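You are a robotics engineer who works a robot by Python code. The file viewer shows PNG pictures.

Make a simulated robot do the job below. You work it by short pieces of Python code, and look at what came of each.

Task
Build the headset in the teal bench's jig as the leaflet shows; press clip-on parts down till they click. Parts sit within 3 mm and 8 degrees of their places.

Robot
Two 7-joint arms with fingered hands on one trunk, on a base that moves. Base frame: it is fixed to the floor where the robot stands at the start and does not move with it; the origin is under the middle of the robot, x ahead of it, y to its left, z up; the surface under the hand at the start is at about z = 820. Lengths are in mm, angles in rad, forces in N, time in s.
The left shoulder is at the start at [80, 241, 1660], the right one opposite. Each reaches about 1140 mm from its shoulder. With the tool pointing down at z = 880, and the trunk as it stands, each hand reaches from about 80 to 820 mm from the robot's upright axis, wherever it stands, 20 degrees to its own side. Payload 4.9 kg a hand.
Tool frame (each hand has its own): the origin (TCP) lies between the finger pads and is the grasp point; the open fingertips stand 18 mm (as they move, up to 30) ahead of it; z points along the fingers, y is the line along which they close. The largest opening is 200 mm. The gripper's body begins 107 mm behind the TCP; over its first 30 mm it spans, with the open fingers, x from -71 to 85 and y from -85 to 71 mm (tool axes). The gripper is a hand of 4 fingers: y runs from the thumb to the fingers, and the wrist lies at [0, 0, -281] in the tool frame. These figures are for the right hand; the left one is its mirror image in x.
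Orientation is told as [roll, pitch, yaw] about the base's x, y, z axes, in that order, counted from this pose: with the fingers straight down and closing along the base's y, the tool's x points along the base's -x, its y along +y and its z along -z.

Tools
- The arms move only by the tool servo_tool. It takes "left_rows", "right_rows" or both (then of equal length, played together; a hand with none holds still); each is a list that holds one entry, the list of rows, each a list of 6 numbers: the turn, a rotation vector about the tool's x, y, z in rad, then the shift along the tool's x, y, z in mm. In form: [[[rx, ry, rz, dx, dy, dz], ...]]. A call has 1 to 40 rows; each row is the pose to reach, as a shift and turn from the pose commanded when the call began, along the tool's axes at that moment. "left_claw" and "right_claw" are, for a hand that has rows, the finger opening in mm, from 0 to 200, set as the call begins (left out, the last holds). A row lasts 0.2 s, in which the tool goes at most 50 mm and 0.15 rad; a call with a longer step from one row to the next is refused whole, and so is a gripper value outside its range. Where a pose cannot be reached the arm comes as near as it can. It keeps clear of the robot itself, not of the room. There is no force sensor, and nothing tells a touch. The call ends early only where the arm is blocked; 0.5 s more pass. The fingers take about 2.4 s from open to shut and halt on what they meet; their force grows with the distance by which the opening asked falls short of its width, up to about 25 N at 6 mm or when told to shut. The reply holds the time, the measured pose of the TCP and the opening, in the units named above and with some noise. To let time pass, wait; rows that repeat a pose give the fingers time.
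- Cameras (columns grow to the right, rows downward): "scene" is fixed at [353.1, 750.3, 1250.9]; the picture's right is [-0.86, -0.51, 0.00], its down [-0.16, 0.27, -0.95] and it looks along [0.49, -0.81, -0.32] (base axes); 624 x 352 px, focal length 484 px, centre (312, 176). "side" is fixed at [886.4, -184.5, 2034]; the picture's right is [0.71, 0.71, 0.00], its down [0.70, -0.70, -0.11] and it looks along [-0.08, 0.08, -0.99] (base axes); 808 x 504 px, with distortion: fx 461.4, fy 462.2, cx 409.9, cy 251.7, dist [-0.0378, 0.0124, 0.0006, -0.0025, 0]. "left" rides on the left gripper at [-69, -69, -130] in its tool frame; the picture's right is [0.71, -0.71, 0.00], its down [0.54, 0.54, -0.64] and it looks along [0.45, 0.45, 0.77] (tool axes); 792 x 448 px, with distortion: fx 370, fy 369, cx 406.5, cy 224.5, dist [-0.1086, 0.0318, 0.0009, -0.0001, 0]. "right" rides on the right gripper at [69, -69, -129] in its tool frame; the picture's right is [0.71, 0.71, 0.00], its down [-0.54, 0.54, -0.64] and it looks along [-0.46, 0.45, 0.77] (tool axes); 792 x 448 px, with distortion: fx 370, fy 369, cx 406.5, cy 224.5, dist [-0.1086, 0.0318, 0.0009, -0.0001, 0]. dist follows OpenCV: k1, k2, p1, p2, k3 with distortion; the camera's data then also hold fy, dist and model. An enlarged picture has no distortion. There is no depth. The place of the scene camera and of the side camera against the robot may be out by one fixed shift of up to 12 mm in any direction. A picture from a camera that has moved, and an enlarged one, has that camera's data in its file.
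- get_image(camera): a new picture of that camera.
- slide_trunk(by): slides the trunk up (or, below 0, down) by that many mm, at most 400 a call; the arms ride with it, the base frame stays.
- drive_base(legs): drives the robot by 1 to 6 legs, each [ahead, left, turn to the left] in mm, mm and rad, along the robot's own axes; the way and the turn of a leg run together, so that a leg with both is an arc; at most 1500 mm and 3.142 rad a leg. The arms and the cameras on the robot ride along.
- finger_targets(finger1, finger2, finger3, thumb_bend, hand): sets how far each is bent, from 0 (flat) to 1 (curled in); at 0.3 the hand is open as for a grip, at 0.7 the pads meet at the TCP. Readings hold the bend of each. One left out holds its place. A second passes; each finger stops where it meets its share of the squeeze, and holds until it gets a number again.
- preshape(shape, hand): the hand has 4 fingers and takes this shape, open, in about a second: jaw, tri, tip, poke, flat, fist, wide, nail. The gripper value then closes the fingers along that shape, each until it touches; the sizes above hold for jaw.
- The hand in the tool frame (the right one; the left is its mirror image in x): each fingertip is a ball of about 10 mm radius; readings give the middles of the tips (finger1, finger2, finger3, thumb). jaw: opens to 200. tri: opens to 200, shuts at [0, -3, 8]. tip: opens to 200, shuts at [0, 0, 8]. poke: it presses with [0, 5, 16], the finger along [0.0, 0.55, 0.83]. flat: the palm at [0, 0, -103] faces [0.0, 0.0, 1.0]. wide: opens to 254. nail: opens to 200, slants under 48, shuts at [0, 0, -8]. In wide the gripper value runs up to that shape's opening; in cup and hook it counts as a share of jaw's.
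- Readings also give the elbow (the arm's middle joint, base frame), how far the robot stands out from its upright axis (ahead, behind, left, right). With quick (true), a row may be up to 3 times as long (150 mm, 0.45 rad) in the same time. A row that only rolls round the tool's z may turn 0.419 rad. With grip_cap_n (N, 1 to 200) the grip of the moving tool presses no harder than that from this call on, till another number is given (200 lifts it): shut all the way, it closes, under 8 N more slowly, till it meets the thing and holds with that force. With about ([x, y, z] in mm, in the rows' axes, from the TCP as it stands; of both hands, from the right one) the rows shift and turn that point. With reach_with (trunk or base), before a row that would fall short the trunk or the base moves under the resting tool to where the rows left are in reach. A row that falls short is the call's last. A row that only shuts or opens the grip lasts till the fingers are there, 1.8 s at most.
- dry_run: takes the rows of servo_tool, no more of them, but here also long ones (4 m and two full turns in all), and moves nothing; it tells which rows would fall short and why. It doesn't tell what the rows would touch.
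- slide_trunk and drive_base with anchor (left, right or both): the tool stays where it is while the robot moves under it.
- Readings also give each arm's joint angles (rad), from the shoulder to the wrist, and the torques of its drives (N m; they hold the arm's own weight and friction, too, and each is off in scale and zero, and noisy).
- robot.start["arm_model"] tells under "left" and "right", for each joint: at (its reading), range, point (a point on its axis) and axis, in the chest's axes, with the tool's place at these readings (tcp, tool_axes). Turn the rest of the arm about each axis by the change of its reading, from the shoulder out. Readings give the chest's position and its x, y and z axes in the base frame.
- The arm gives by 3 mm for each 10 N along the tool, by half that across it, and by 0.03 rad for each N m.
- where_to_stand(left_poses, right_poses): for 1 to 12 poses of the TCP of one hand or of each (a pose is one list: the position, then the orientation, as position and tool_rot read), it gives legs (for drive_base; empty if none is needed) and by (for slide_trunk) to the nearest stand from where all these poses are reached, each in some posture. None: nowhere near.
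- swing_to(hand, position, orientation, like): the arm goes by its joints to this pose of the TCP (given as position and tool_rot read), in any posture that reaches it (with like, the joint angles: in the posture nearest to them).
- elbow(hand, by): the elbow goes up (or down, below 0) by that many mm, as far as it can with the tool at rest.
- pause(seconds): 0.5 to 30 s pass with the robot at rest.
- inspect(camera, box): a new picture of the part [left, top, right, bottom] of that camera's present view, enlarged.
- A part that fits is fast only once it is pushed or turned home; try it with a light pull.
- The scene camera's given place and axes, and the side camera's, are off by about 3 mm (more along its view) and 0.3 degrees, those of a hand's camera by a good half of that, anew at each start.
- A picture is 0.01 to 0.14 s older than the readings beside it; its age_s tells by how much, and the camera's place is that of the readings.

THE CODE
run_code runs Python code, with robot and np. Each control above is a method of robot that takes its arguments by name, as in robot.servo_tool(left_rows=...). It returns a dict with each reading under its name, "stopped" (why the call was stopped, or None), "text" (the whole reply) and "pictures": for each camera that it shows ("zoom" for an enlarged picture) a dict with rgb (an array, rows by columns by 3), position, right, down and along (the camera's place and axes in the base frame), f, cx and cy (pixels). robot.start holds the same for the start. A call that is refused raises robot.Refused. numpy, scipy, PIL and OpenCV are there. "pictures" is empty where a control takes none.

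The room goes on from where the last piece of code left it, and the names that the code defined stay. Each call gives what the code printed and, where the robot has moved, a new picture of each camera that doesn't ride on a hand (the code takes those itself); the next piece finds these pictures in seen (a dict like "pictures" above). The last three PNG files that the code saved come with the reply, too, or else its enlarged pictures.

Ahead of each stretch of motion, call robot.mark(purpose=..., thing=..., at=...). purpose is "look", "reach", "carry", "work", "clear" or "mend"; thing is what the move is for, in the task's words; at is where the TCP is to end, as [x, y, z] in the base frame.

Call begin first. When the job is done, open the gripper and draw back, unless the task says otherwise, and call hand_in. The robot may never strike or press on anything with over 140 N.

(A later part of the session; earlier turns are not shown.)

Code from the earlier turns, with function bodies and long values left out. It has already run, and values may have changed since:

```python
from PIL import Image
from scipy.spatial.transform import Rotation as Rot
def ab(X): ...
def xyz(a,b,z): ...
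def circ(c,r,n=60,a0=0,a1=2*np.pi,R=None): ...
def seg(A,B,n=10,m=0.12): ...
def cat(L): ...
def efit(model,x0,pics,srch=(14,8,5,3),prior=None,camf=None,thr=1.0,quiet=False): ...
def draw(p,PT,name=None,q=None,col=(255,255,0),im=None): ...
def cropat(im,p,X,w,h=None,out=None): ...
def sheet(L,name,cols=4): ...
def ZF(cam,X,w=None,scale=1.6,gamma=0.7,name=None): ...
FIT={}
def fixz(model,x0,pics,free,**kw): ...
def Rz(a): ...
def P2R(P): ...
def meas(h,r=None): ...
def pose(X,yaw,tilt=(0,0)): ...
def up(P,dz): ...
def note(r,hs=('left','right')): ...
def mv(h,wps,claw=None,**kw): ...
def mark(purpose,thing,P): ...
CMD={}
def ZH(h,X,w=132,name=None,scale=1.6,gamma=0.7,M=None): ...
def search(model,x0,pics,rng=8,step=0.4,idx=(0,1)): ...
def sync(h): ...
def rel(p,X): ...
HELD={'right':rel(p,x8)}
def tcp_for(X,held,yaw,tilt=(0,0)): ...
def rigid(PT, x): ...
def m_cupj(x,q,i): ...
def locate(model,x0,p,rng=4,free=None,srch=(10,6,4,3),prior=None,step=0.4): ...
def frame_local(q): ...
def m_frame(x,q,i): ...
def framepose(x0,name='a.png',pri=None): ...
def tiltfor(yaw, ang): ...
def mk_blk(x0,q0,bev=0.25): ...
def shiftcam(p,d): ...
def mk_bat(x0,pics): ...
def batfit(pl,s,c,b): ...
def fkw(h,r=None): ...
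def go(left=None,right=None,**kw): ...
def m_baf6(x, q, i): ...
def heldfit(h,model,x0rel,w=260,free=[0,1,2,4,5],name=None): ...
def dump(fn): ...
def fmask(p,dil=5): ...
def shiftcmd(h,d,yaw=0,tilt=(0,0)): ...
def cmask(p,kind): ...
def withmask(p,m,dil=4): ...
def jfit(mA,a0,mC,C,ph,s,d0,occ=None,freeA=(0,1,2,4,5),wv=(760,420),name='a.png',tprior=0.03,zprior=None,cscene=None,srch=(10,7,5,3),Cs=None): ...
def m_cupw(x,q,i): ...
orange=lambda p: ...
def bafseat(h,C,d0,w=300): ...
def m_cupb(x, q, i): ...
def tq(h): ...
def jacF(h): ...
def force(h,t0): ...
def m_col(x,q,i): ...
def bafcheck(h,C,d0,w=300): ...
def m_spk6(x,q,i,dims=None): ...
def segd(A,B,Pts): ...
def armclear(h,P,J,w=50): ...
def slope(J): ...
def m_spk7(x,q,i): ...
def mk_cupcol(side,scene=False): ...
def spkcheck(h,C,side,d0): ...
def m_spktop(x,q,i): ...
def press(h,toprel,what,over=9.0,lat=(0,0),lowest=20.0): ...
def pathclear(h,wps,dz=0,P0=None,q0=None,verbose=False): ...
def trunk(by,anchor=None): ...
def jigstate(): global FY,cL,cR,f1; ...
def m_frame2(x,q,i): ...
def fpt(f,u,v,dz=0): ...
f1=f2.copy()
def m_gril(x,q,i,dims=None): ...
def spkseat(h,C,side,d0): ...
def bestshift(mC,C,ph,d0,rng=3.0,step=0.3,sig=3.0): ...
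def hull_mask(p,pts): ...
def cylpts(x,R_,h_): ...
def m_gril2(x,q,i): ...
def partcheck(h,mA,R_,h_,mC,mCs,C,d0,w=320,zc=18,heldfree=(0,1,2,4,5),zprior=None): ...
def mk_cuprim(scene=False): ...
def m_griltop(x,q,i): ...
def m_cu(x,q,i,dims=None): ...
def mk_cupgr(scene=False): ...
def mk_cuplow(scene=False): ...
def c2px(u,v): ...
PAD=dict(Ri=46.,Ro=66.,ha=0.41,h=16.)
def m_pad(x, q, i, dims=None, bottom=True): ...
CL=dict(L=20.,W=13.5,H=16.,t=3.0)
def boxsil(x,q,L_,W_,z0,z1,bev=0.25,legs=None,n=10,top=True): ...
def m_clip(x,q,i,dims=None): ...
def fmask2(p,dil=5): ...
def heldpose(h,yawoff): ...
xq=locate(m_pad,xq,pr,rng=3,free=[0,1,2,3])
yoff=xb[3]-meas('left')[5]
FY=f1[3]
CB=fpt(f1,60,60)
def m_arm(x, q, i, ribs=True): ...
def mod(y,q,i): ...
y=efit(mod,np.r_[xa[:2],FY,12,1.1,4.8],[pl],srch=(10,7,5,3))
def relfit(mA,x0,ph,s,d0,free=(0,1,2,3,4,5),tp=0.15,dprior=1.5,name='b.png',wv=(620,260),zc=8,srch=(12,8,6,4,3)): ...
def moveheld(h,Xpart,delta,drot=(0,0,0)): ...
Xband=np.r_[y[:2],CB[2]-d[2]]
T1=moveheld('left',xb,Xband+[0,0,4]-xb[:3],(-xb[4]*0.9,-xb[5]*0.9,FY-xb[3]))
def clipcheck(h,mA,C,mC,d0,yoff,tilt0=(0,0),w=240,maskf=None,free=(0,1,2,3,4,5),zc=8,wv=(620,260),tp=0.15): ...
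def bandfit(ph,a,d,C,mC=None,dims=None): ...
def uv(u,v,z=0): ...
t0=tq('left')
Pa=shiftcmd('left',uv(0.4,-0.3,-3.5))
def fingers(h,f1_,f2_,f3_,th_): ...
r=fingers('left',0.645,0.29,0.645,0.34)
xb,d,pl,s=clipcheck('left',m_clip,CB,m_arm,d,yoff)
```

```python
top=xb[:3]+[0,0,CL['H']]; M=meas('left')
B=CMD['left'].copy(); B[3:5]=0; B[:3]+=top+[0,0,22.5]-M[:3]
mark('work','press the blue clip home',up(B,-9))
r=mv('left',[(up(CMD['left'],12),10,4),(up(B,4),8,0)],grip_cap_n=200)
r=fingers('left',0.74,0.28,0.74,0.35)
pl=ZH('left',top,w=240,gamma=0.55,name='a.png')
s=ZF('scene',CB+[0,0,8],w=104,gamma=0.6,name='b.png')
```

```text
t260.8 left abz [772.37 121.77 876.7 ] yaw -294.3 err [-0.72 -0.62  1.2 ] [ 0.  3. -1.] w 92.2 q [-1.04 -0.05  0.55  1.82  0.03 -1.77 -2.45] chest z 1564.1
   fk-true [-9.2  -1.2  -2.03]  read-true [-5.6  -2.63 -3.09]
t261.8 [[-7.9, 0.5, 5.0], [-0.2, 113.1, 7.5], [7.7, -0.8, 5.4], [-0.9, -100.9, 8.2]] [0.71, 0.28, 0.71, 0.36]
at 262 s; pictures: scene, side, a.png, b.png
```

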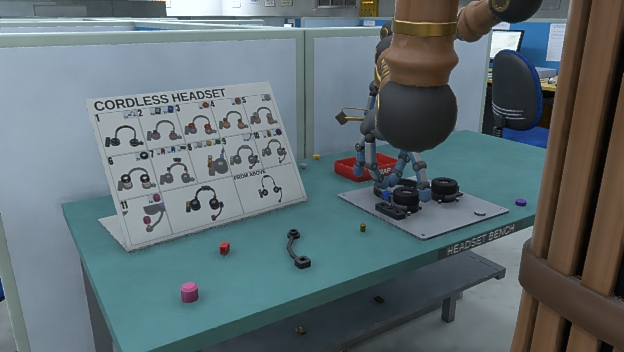

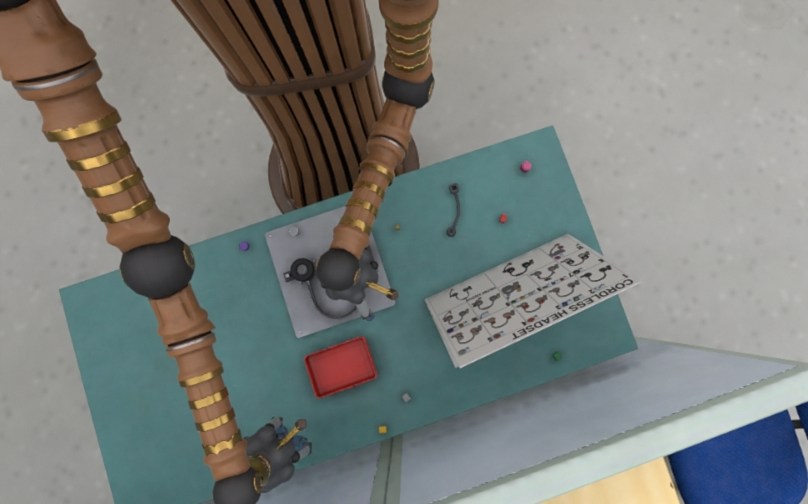

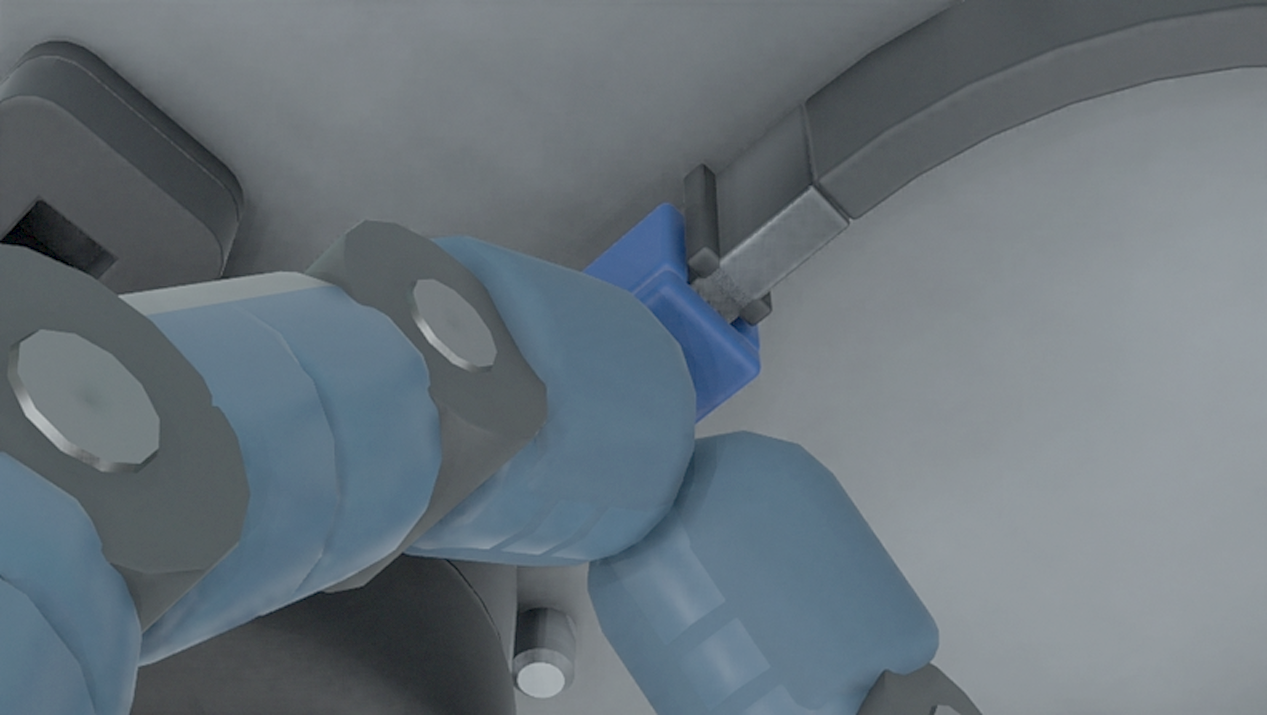

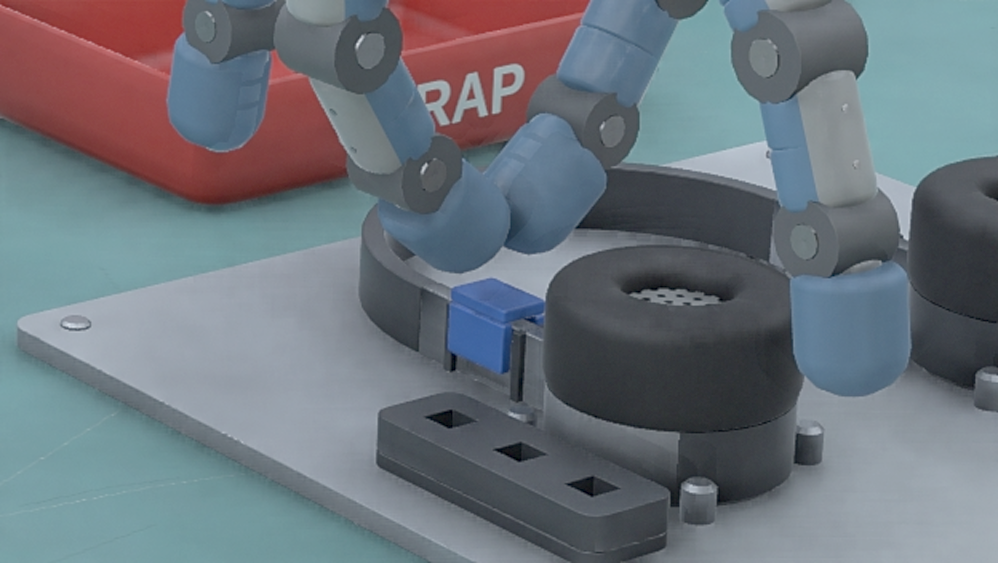

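```python
t0=tq('left'); z0=fkw('left')[2]
r=mv('left',[(up(CMD['left'],-20),6,0)])
print('dz fk',fkw('left')[2]-z0,'force',force('left',t0), r['left_fingertips'])
s=fmask2(ZF('scene',CB+[0,0,8],w=104,gamma=0.6),3)
x=fixz(m_clip,np.r_[CB+[0,0,-12.5],FY,0,0],[s],(1,2),srch=(10,7,5,3)); print(Rz(FY).T@(x[:3]-CB))
Image.fromarray(cropat(draw(s,m_clip(x,s,0)),s,CB,360,300,1000)).save('b.png')
```

```text
t263.1 left abz [773.62 121.28 864.  ] yaw -294.3 err [ 0.18 -1.62  8.5 ] [-5.  1. -2.] w 86.9 q [-1.03 -0.05  0.55  1.78  0.03 -1.74 -2.45] chest z 1565.7
   fk-true [-8.67 -1.34  6.89]  read-true [-4.35 -3.13  4.21]
dz fk -11.811362303785018 force (np.float64(-19.328623075298104), array([  1.32,  -1.15, -20.29])) [[-6.7, -0.5, 5.4], [-0.2, 113.1, 7.5], [7.2, 0.6, 5.6], [-0.9, -100.9, 8.2]]
  fit n=35 med=0.41 px inl=0.91
[  0.59  -1.23 -13.84]
at 263 s; pictures: scene, side, b.png
```

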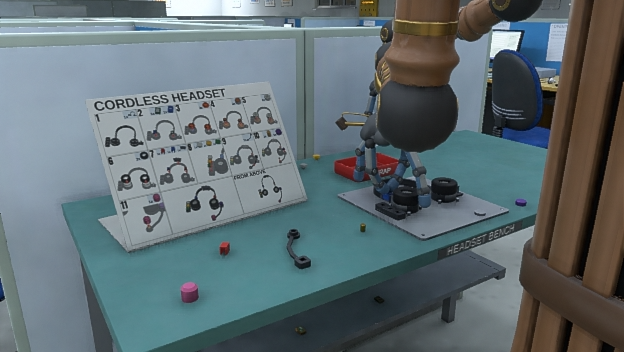

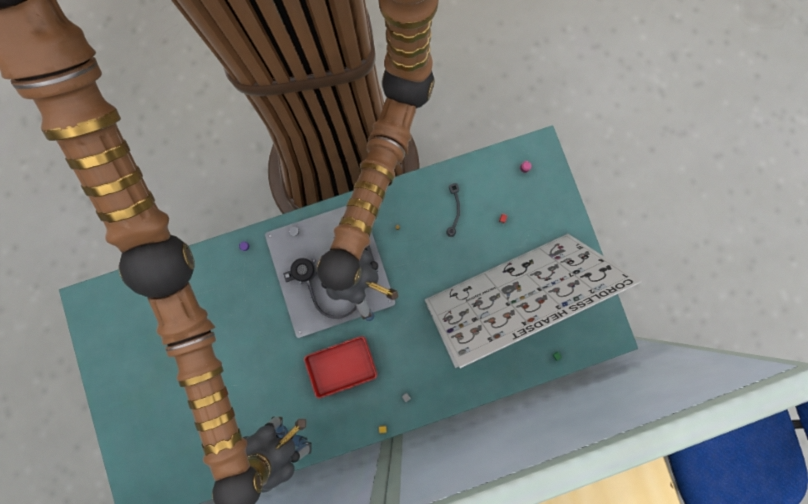

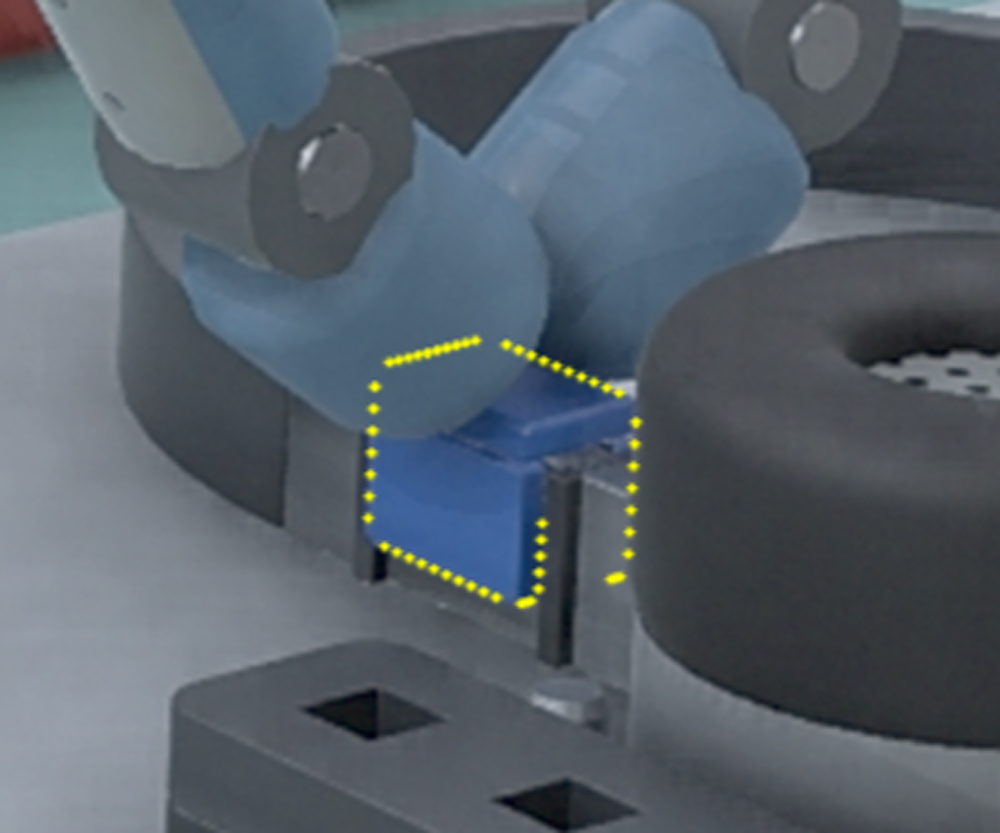

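```python
P1=up(CMD['left'],52)
mark('clear','blue clip',P1)
r=mv('left',[(P1,25,0)]); sync('left'); sync('right')
R1_=np.r_[FIT['red'][:2]+np.array([0.3,6.5]),822]
yred=FIT['red'][3]-1.5*np.pi
HL=pose(R1_+[0,0,24+22],yred)
LW=[(pose(xyz(745,300,915),np.radians(-235)),40,60),(up(HL,35),47,25),(HL,18,0)]
CP=fpt(f1,145,0); dRc=np.array([0.3,-5.5,-2.0])
yoffR=xq[3]-meas('right')[5]; yoffR=(yoffR-np.pi/2+np.pi/2)%np.pi
print(np.degrees(yoffR))
HELD['right']=np.array([1.5,5.0,25.5])
HR=tcp_for(CP-dRc+[0,0,8],HELD['right'],FY-yoffR)
RW=[(pose(xyz(1000,-150,912),np.radians(-130)),30,40),(up(HR,26),35,22),(HR,12,0)]
pathclear('left',LW); go(left=LW,right=RW,dry=True); print(np.degrees(HL[5]),np.degrees(HR[5]))
mark('carry','pad onto the band; left hand to the red clip',HR)
r=go(left=LW,right=RW)
r=fingers('left',0.635,0.28,0.635,0.28)
pl=ZH('left',R1_+[0,0,8],w=200,gamma=0.6,name='a.png')
s=ZF('scene',CP+[0,0,8],w=104,gamma=0.6,name='b.png')
pr=fmask(ZH('right',meas('right')[:3]+[0,0,-26],w=330,gamma=0.55,name='c.png'))
```

```text
t264.2 left abz [774.47 121.36 906.  ] yaw -294.3 err [ 0.98 -1.92 -1.5 ] [ 0.  5. -2.] w 86.3 q [-1.02 -0.04  0.54  1.88  0.02 -1.85 -2.46] chest z 1564.5
   fk-true [-8.68 -0.46 -2.71]  read-true [-3.5  -3.04 -5.79]
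89.67224577314839
21 rows {'fore': 222, 'wrist': 213, 'neck': 154, 'hand': 41, 'cam': 133, 'wall_hand': 374, 'wall_cam': 360, '-err': -0.0} q [-0.31 -0.29  0.72  1.95  0.19 -1.72 -0.88]
21 rows; every row is in reach
left fingertips at the last pose, as now bent (base frame): [[896.0, 149.0, 863.0], [950.0, 49.0, 862.0], [910.0, 155.0, 863.0], [861.0, 244.0, 861.0]]
right fingertips at the last pose, as now bent (base frame): [[800.0, -293.0, 873.0], [806.0, -331.0, 872.0], [773.0, -351.0, 872.0], [774.0, -316.0, 873.0]]
-155.7097100417117 -115.17739830853559
t269.6 left abz [742.72 537.49 866.5 ] yaw -155.6 err [-1.66  1.81 -1.5 ] [-4.  1.  3.] w 86.3 q [-0.36 -0.32  0.74  1.96  0.22 -1.71 -0.85] chest z 1565.6
t269.6 right abz [848.39  61.77 879.5 ] yaw -115.2 err [-0.57  1.51 -0.07] [-3.  3. -1.] w 26.2 q [-0.14  0.18 -0.38  1.57  0.06 -1.74  0.35] chest z 1565.6
   fk-true [-9.39 -1.82 -4.5 ]  read-true [-5.79 -2.16 -7.29]
   fk-true [-7.66  5.23 -3.01]  read-true [-2.36  3.57 -5.88]
t270.9 [[-27.6, 0.3, 7.9], [-0.2, 113.1, 7.5], [27.2, -0.5, 7.6], [-0.6, -119.4, 5.5]] [0.63, 0.28, 0.63, 0.3]
at 271 s; pictures: scene, side, a.png, b.png, c.png
```

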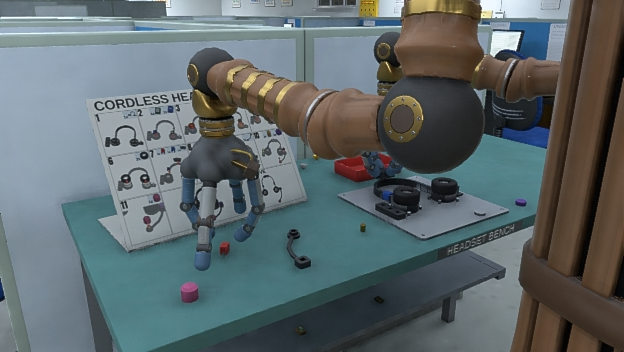

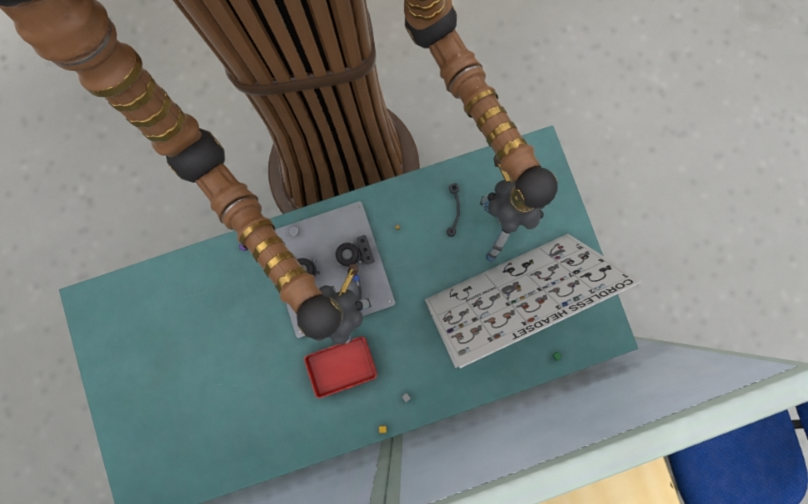

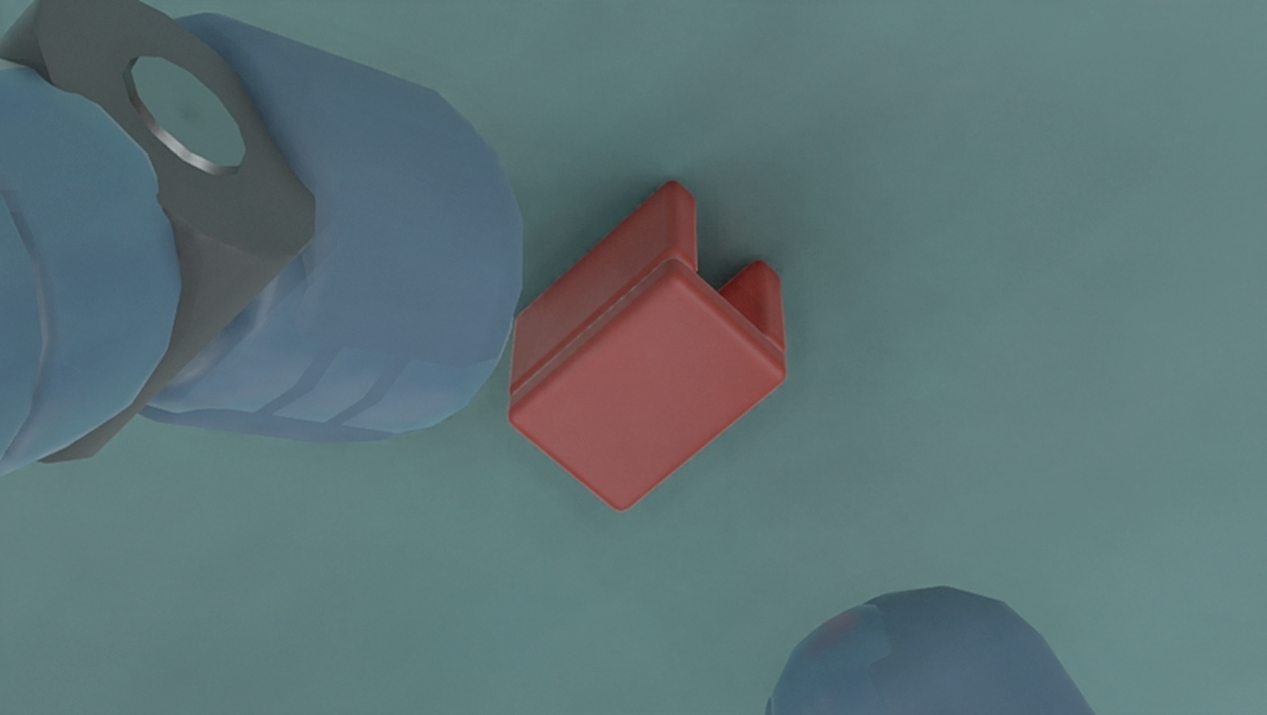

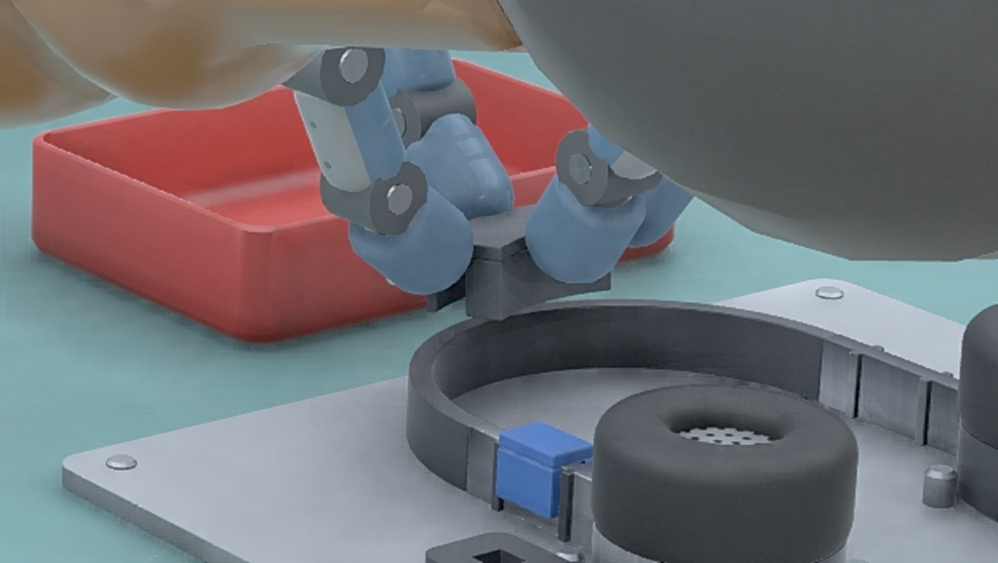

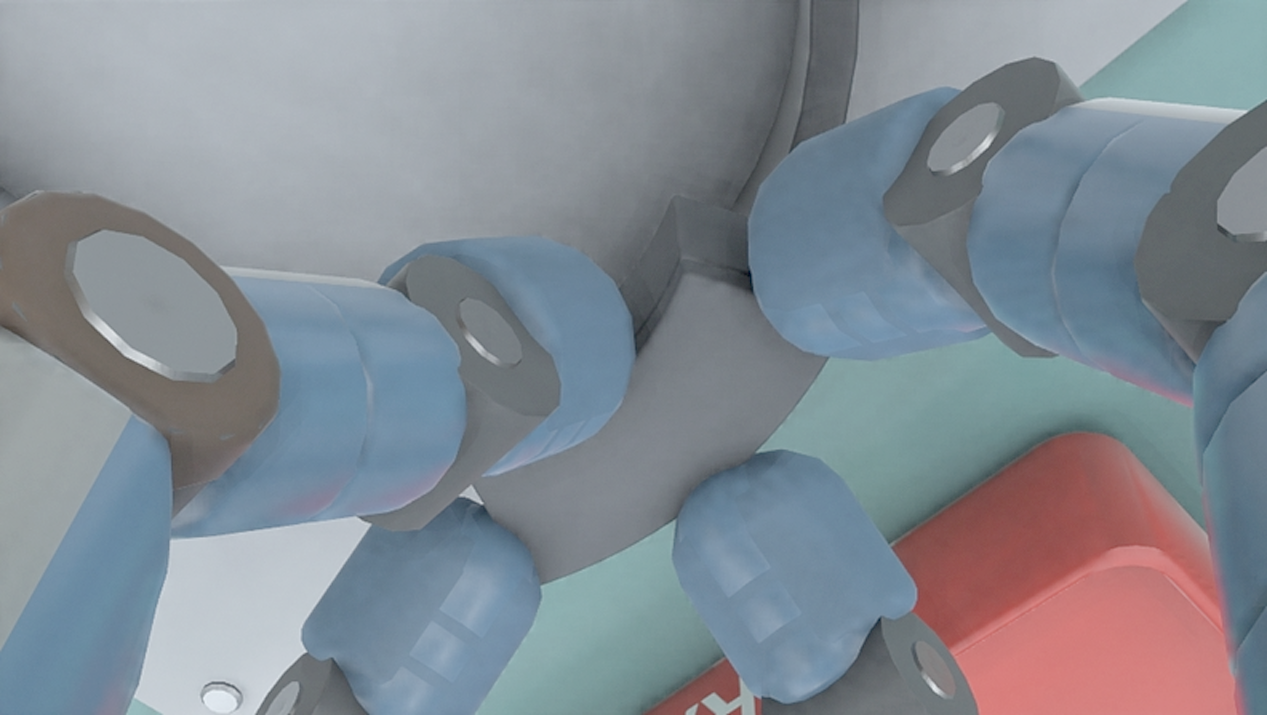

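```python
def m_pad2(x,q,i):
    Ri,Ro,ha,h_=PAD['Ri'],PAD['Ro'],PAD['ha'],PAD['h']
    O=np.array([-60.,0,0]); pt=lambda r_,a_,z_: O+[r_*np.cos(a_),r_*np.sin(a_),z_]
    far=np.linalg.norm(q['position']-x[:3])>500
    L=[circ(O,Ri,30,-ha*0.95,ha*0.95),seg(pt(Ri,ha,0),pt(Ri+10.3,ha,0),8),seg(pt(Ri,ha,0),pt(Ri,ha,h_-3),8),circ(O+[0,0,h_-0.2],Ri+0.2,24,-ha*0.92,ha*0.92),seg(pt(Ri,ha-0.004,h_-0.2),pt(Ro,ha-0.004,h_-0.2),10),
       circ(O+[0,0,h_-0.2],Ro-0.2,30,-ha*0.95,ha*0.95),seg(pt(Ri,-ha,h_-0.2),pt(Ro,-ha,h_-0.2),10)]
    if far: L+=[seg(pt(Ri+10.3,ha,0),pt(Ri+10.3,ha,8),6),seg(pt(Ro,ha,0),pt(Ro,ha,6),5),seg(pt(Ri,-ha,0),pt(Ri,-ha,7),6),seg(pt(Ro-2.5,ha,0),pt(Ro,ha,0),3,0.3)]
    return rigid(cat(L),x)
def m_arc(x,q,i):
    # x: apex (band top centre), yaw
    x6=np.r_[x[:3],x[3],0,0]; O=np.array([-60.,0,0])
    L=[circ(O,62.55,70,-1.5,1.5),circ(O,57.45,70,-1.5,1.5),circ(O+[0,0,-18],57.5,60,-1.2,1.2)]
    return rigid(cat(L),x6)
fmask(s,3)
xq=heldpose('right',yoffR); xq[3]=(xq[3]-FY+np.pi)%(2*np.pi)+FY-np.pi
xq=locate(m_pad2,xq,pr,rng=3,free=[0,1,2,3]); print(rel(pr,xq[:3]))
xq,dR=relfit(m_pad2,xq,pr,s,np.array([0,-5.5,-2.5]),wv=(640,300),name='b.png',tp=0.05)
print('scene: part-target uvz',Rz(FY).T@(xq[:3]+dR-CP))
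pw=fmask(ZH('right',xq[:3]+uv(-20,0,-10),w=620,gamma=0.55))
xa=fixz(m_arc,np.r_[CP-dR,FY],[pw],(0,1),srch=(10,8,5,3)); print('hand: part-target',Rz(FY).T@(xq[:3]-xa[:3]))
_=draw(pw,m_arc(xa,pw,0),name='a.png',col=(0,255,0),im=draw(pw,m_pad2(xq,pw,0)))
fmask2(pl); xr=search(m_clip,np.r_[R1_,FIT['red'][3],0,0],[pl],rng=5); xr=fixz(m_clip,xr,[pl],(0,1,2,3),srch=(10,6,4,3)); print(xr,rel(pl,xr[:3]))
Image.fromarray(cropat(draw(pl,m_clip(xr,pl,0)),pl,xr[:3]+[0,0,8],500,500,500)).save('c.png')
```

```text
fit n=56 med=0.36 px inl=0.84
[ 3.44  3.39 21.92]
  fit n=115 med=0.61 px inl=0.85
rel [ 2.1   4.99 26.34] yaw-FY 1.8 tilt about u,v [-1.47  2.97] d [ 0.73 -4.63 -3.71]
scene: part-target uvz [-1.09  2.61  5.36]
  fit n=86 med=0.80 px inl=0.76
hand: part-target [-1.42  0.05  5.36]
  fit n=55 med=0.30 px inl=0.96
[905.2  151.49 820.59   1.99   0.     0.  ] [ 0.8   0.83 45.91]
at 271 s; pictures: b.png, a.png, c.png
```

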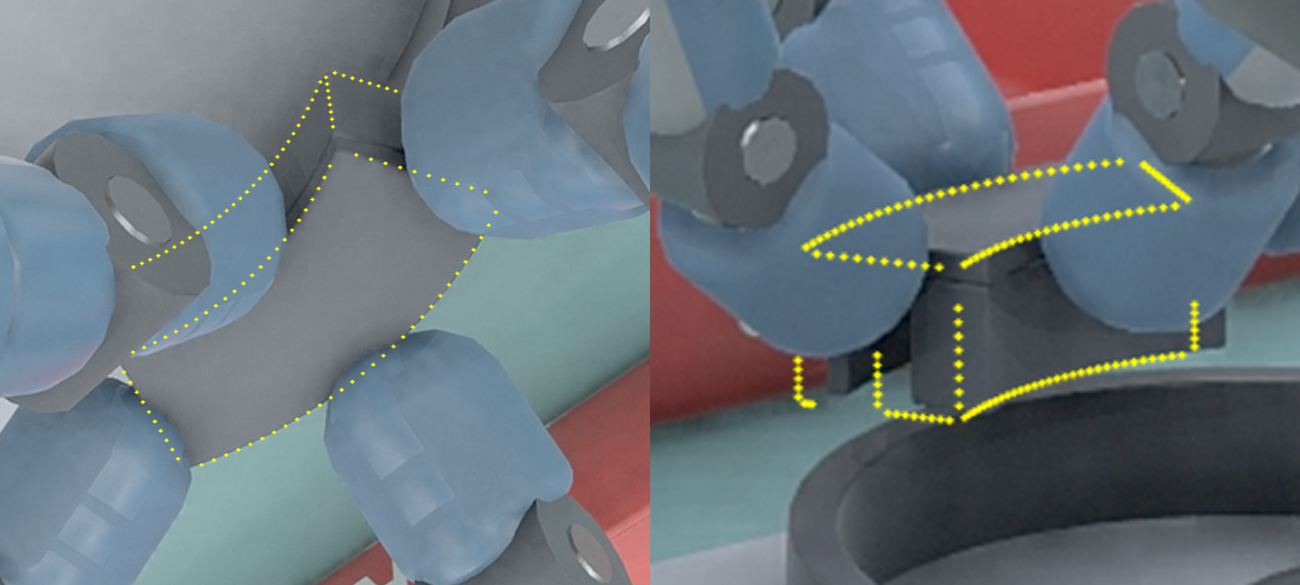

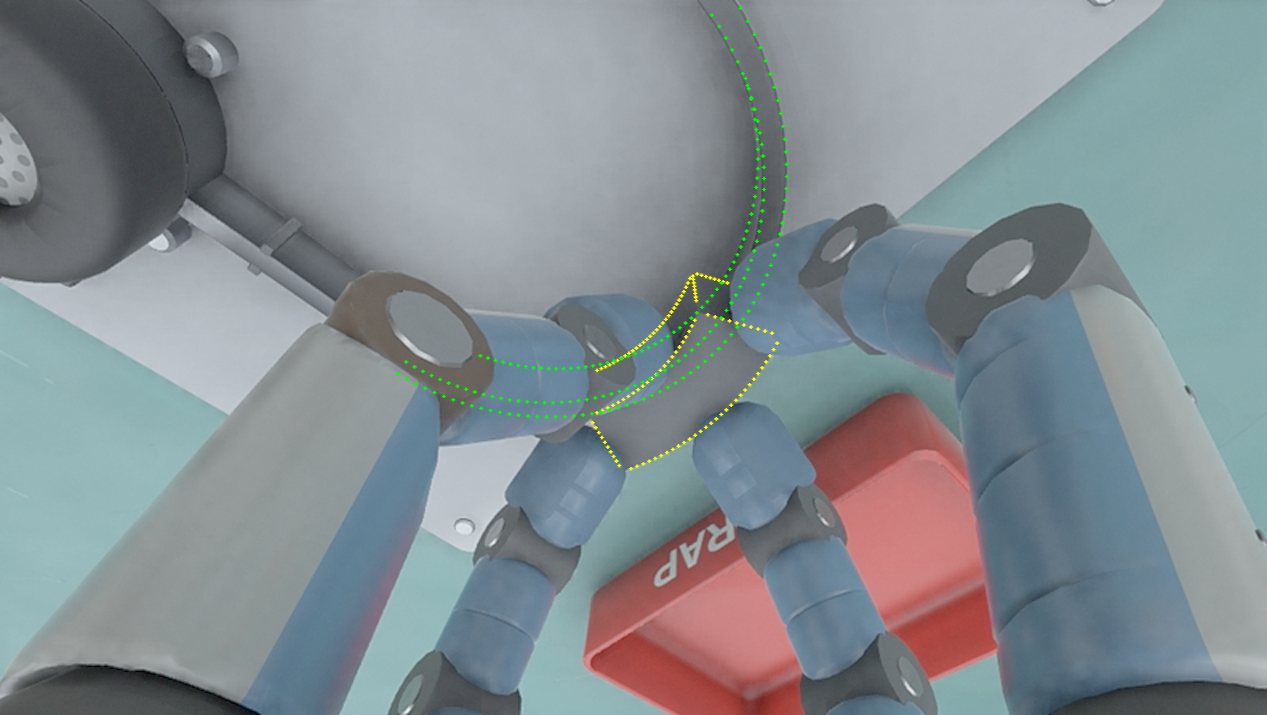

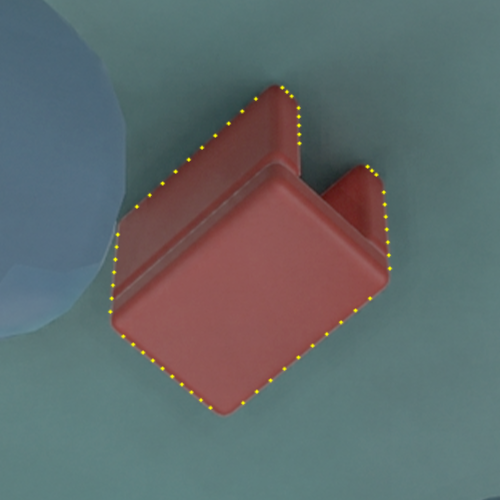

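```python
def relfit(mA,x0,ph,s,d0,free=(0,1,2,3,4,5),tp=0.15,dprior=1.5,name='b.png',wv=(620,260),zc=8,srch=(12,8,6,4,3),dinit=None):
    fa=list(free)
    def un(y):
        a=np.array(x0,float); a[fa]=y[:len(fa)]; return a
    def mod(y,q,i):
        a=un(y)
        if i==1: a[:3]+=y[-3:]
        return mA(a,q,i)
    if dinit is None:
        xs=search(mA,np.r_[x0[:3]+d0,x0[3:]],[s],rng=3,step=0.4); xs=search(mA,xs,[s],rng=2.5,step=0.4,idx=(0,2)); dinit=xs[:3]-x0[:3]
    y=efit(mod,np.r_[np.array(x0)[fa],dinit],[ph,s],srch=srch,prior=lambda y:np.r_[un(y)[4:6]/tp,(y[-3:]-d0)/dprior])
    a=un(y); print('rel',rel(ph,a[:3]),'yaw-FY %.1f'%(np.degrees(a[3]-FY)),'tilt about u,v',np.degrees(Rz(FY).T@np.r_[a[4:6],0])[:2],'d',y[-3:])
    sheet([cropat(draw(q,mod(y,q,i)),q,a[:3]+[0,0,zc]+(y[-3:] if i else 0),w,w*0.9,650) for i,(q,w) in enumerate(zip((ph,s),wv))],name,2)
    return a,y[-3:]
di=dR+3.7*s['right']-1.4*s['down']
xq,dR=relfit(m_pad2,xq,pr,s,np.array([-1,-5.5,-2.0]),wv=(640,300),name='b.png',tp=0.05,dinit=di,srch=(8,6,4,3))
print('scene: part-target uvz',Rz(FY).T@(xq[:3]+dR-CP))
def m_bandR(x,q,i):
    x6=np.r_[x[:3],x[3],0,0]; O=np.array([-60.,0,0])
    L=[circ(O,62.55,40,0.3,1.5),circ(O,57.45,40,0.3,1.5),circ(O+[0,0,-18],57.5,30,0.3,0.9)]
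    A=m_arm(np.r_[x[:3]+Rz(x[3])@np.array([-85,-60,0]),x[3]],q,i)
    return cat([rigid(cat(L),x6),A])
xa=fixz(m_bandR,np.r_[CP-dR,FY],[pw],(0,1,2),srch=(10,8,5,3)); print('hand: part-target',Rz(FY).T@(xq[:3]-xa[:3]),'d',CP-xa[:3])
_=draw(pw,m_bandR(xa,pw,0),name='a.png',col=(0,255,0),im=draw(pw,m_pad2(xq,pw,0)))
```

```text
fit n=123 med=0.30 px inl=0.91
rel [ 2.35  4.79 25.98] yaw-FY 1.9 tilt about u,v [-0.86  3.21] d [-2.83 -5.73 -2.74]
scene: part-target uvz [-4.04  0.34  6.69]
  fit n=152 med=0.87 px inl=0.70
hand: part-target [-4.67  1.73 11.96] d [-2.81 -4.2   2.53]
at 271 s; pictures: b.png, a.png
```

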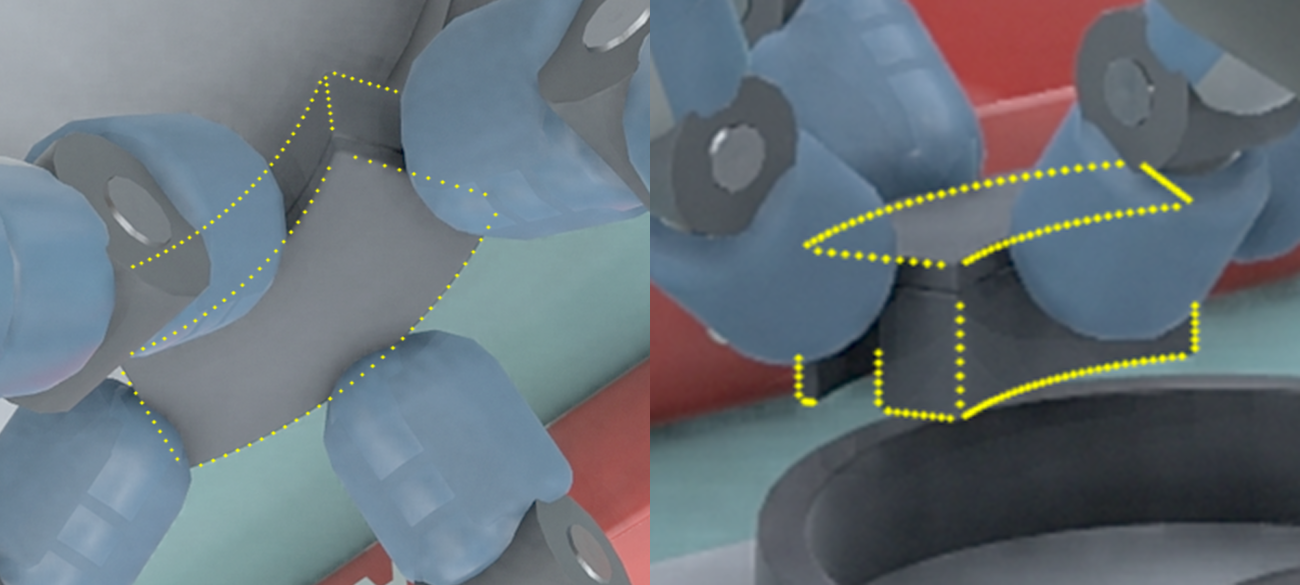

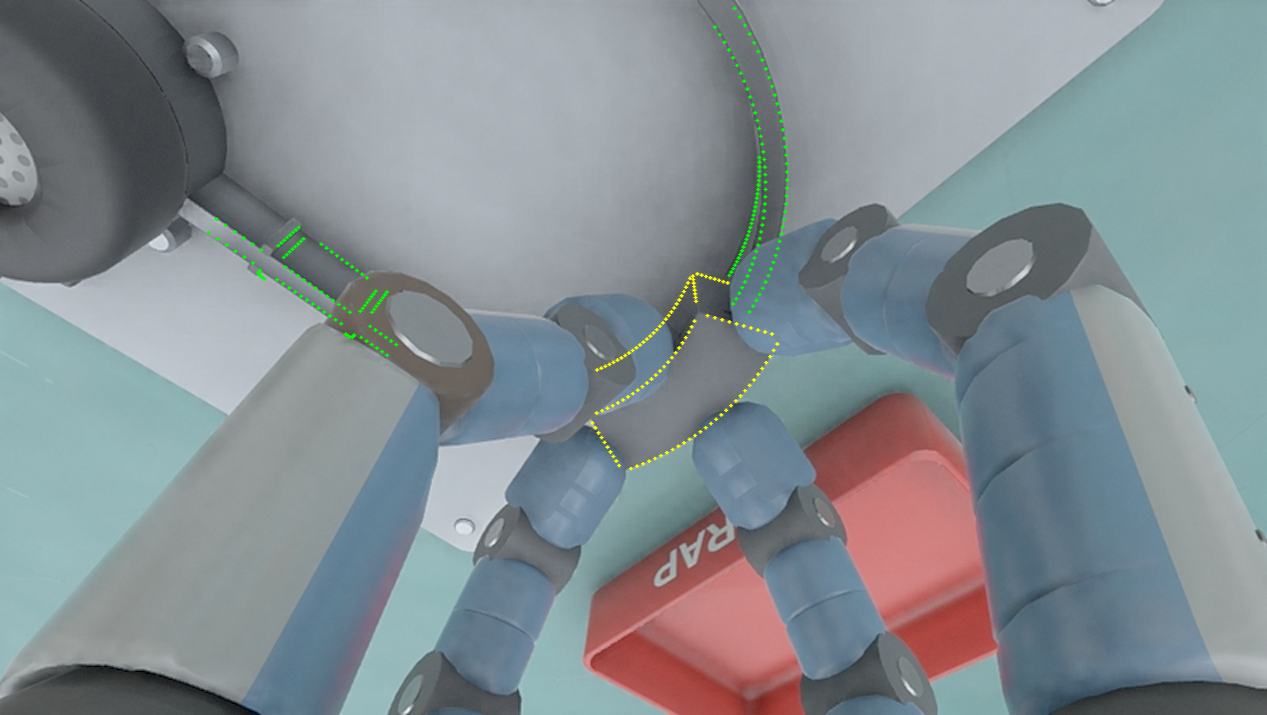

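```python
ph=fmask2(ZH('right',xq[:3],w=300,gamma=0.55)); s=fmask2(ZF('scene',CP+[0,0,8],w=104,gamma=0.6),3)
a_,d_=relfit(m_pad2,xq,ph,s,dR,dinit=dR,wv=(900,420))
print('pad-target',Rz(FY).T@(a_[:3]+d_-CP))
print(ab(meas('right')[:3]),meas('right'),CMD['right'])
z=ZF('side',CP,w=135,name='a.png')
```

```text
fit n=127 med=0.31 px inl=0.91
rel [ 2.42  4.74 25.94] yaw-FY 1.9 tilt about u,v [-0.67  3.3 ] d [-2.97 -5.47 -2.66]
pad-target [-4.32  0.59  6.82]
[848.48  61.82 879.5 ] [ 787.8  -321.1   879.5    -0.      0.     -2.01] [ 788.27 -322.61  879.57    0.      0.     -2.01]
at 271 s; pictures: b.png, a.png
```

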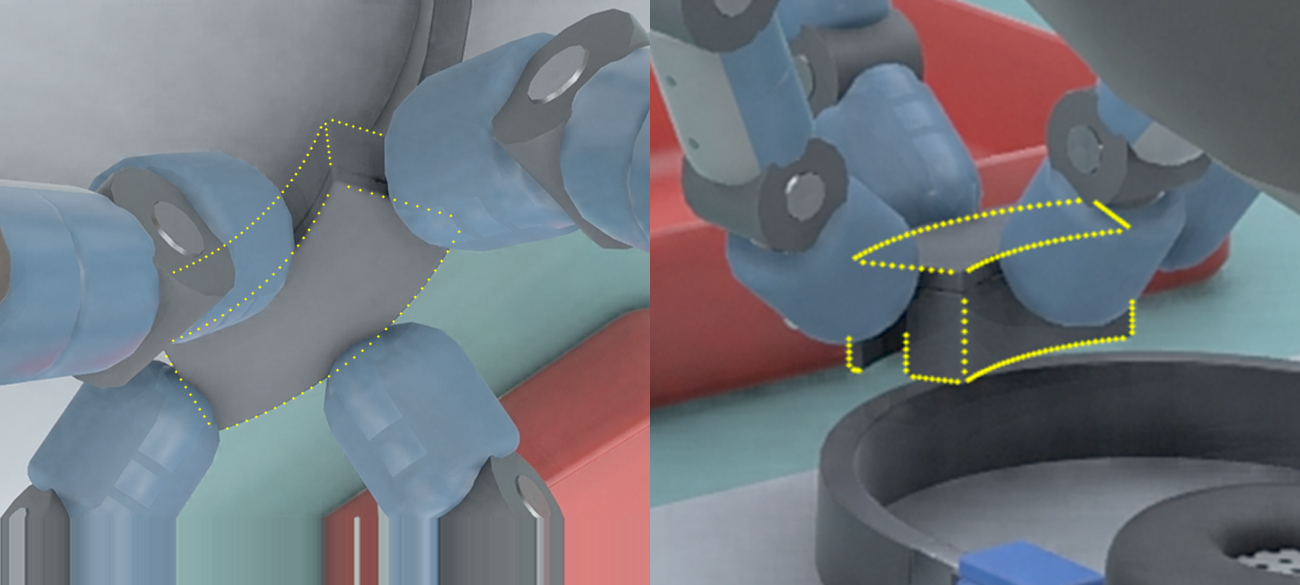

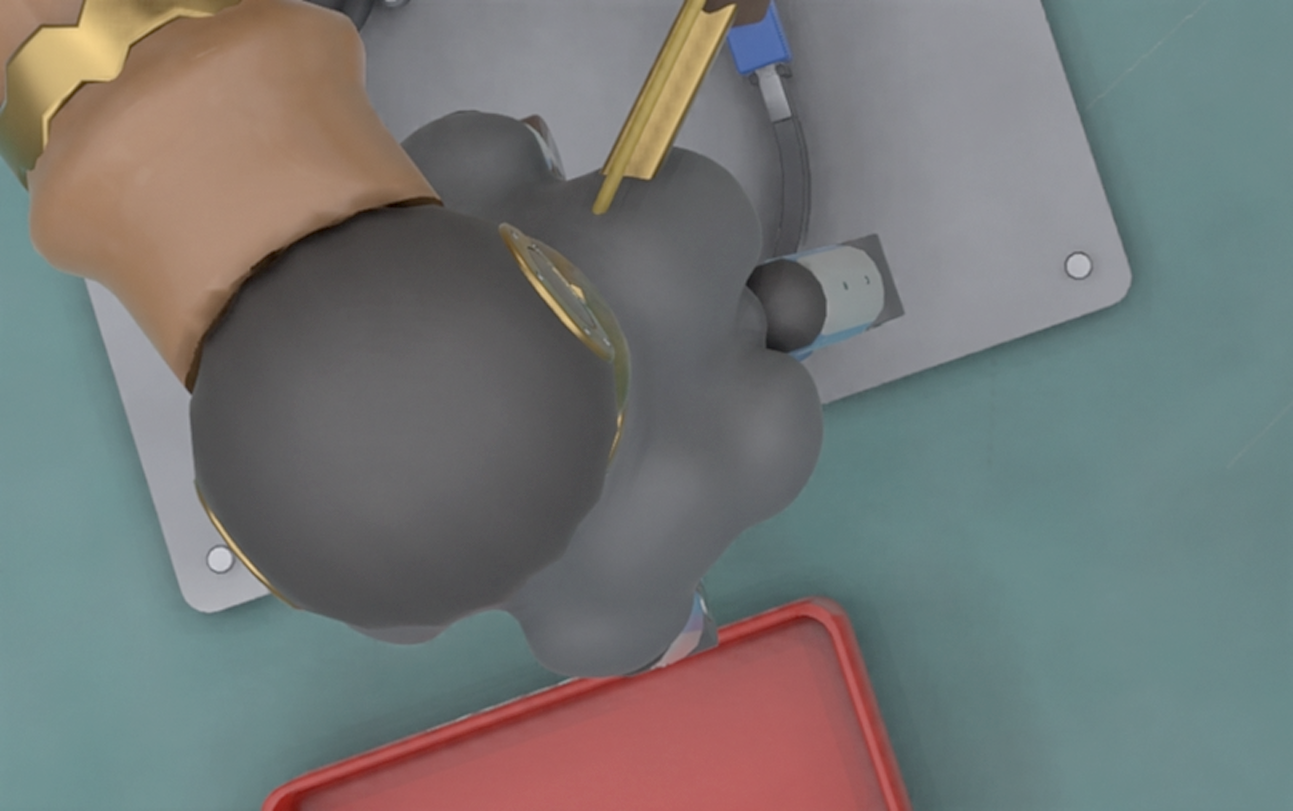

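```python
mark('carry','pad',CP+[0,0,20])
drot=Rz(FY)@np.radians([0.3,-2.0,0])+np.array([0,0,np.radians(-1.9)])
Q=moveheld('right',a_,uv(4.3,-0.6,-3.8),drot)
t0R=tq('right')
r=mv('right',[(Q,3,0)])
x0=a_.copy(); M=meas('right'); x0[:3]=M[:3]+P2R(M)@rel(ph,a_[:3]); x0[3]-=np.radians(1.9); x0[4:6]+=drot[:2]
ph=fmask2(ZH('right',x0[:3],w=300,gamma=0.55)); s=fmask2(ZF('scene',CP+[0,0,8],w=104,gamma=0.6),3)
a_,d_=relfit(m_pad2,x0,ph,s,dR,dinit=d_,wv=(900,420))
print('pad-target',Rz(FY).T@(a_[:3]+d_-CP))
print(force('right',t0R))
```

```text
t272.4 right abz [849.59  61.37 876.8 ] yaw -116.7 err [-2.42  2.54  1.22] [0. 5. 7.] w 26.3 q [-0.14  0.16 -0.37  1.59  0.05 -1.7   0.36] chest z 1565.6
   fk-true [-7.6   4.44 -2.31]  read-true [-4.48  3.68 -4.59]
  fit n=125 med=0.30 px inl=0.85
rel [ 2.44  4.56 25.54] yaw-FY 0.4 tilt about u,v [-0.94  1.51] d [-2.21 -5.08 -3.47]
pad-target [-2.03  0.89  3.87]
(np.float64(-0.9453045633211135), array([ 1.07, -0.29, -1.59]))
at 272 s; pictures: scene, side, b.png
```

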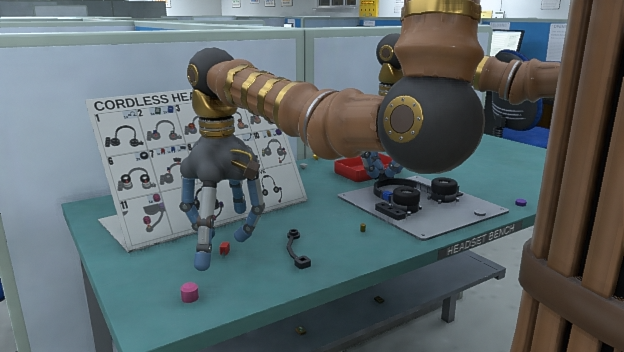

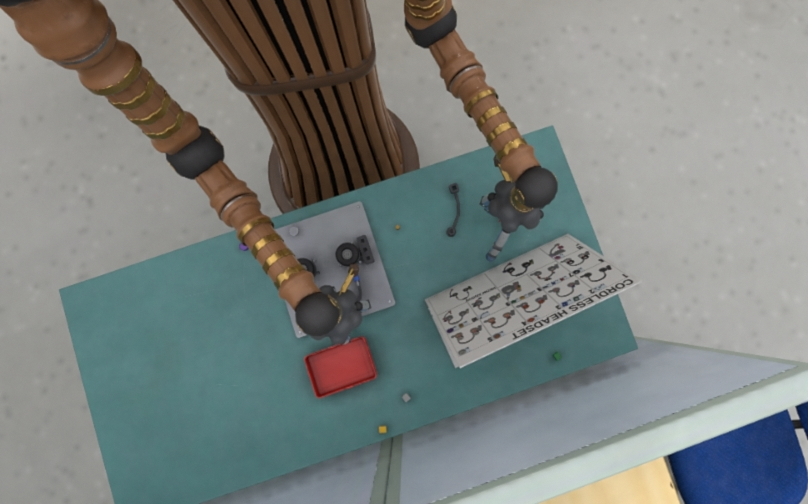

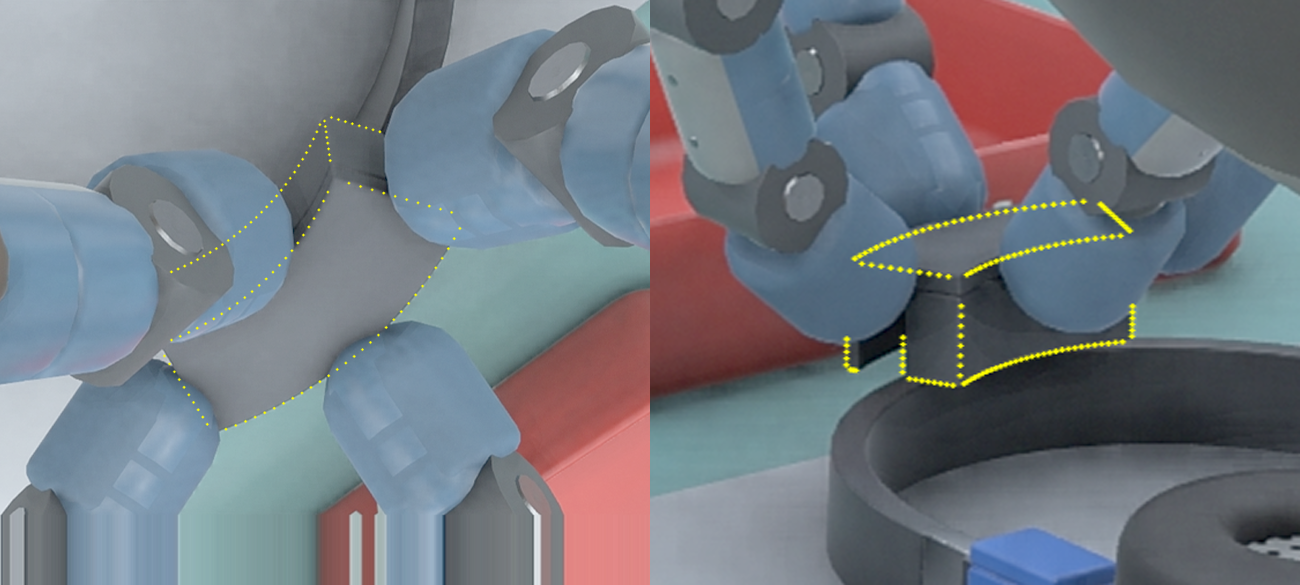

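```python
s2=ZF('scene',CP+[0,0,0],w=104,gamma=0.45)
xb=np.r_[CP,FY]
im=draw(s2,m_arc(xb,s2,0),col=(0,255,0))
im=draw(s2,m_pad2(np.r_[a_[:3]+d_,a_[3:]],s2,0),im=im)
ph2=ZH('right',a_[:3]+uv(-10,20,0),w=300,gamma=0.45)
xh=np.r_[CP-d_,FY]
im2=draw(ph2,m_arc(xh,ph2,0),col=(0,255,0)); im2=draw(ph2,m_pad2(a_,ph2,0),im=im2)
sheet([cropat(im,s2,CP+uv(-5,10,3),420,380,750),cropat(im2,ph2,a_[:3]+uv(-10,30,0),800,720,750)],'a.png',2)
```

```text
at 272 s; pictures: a.png
```

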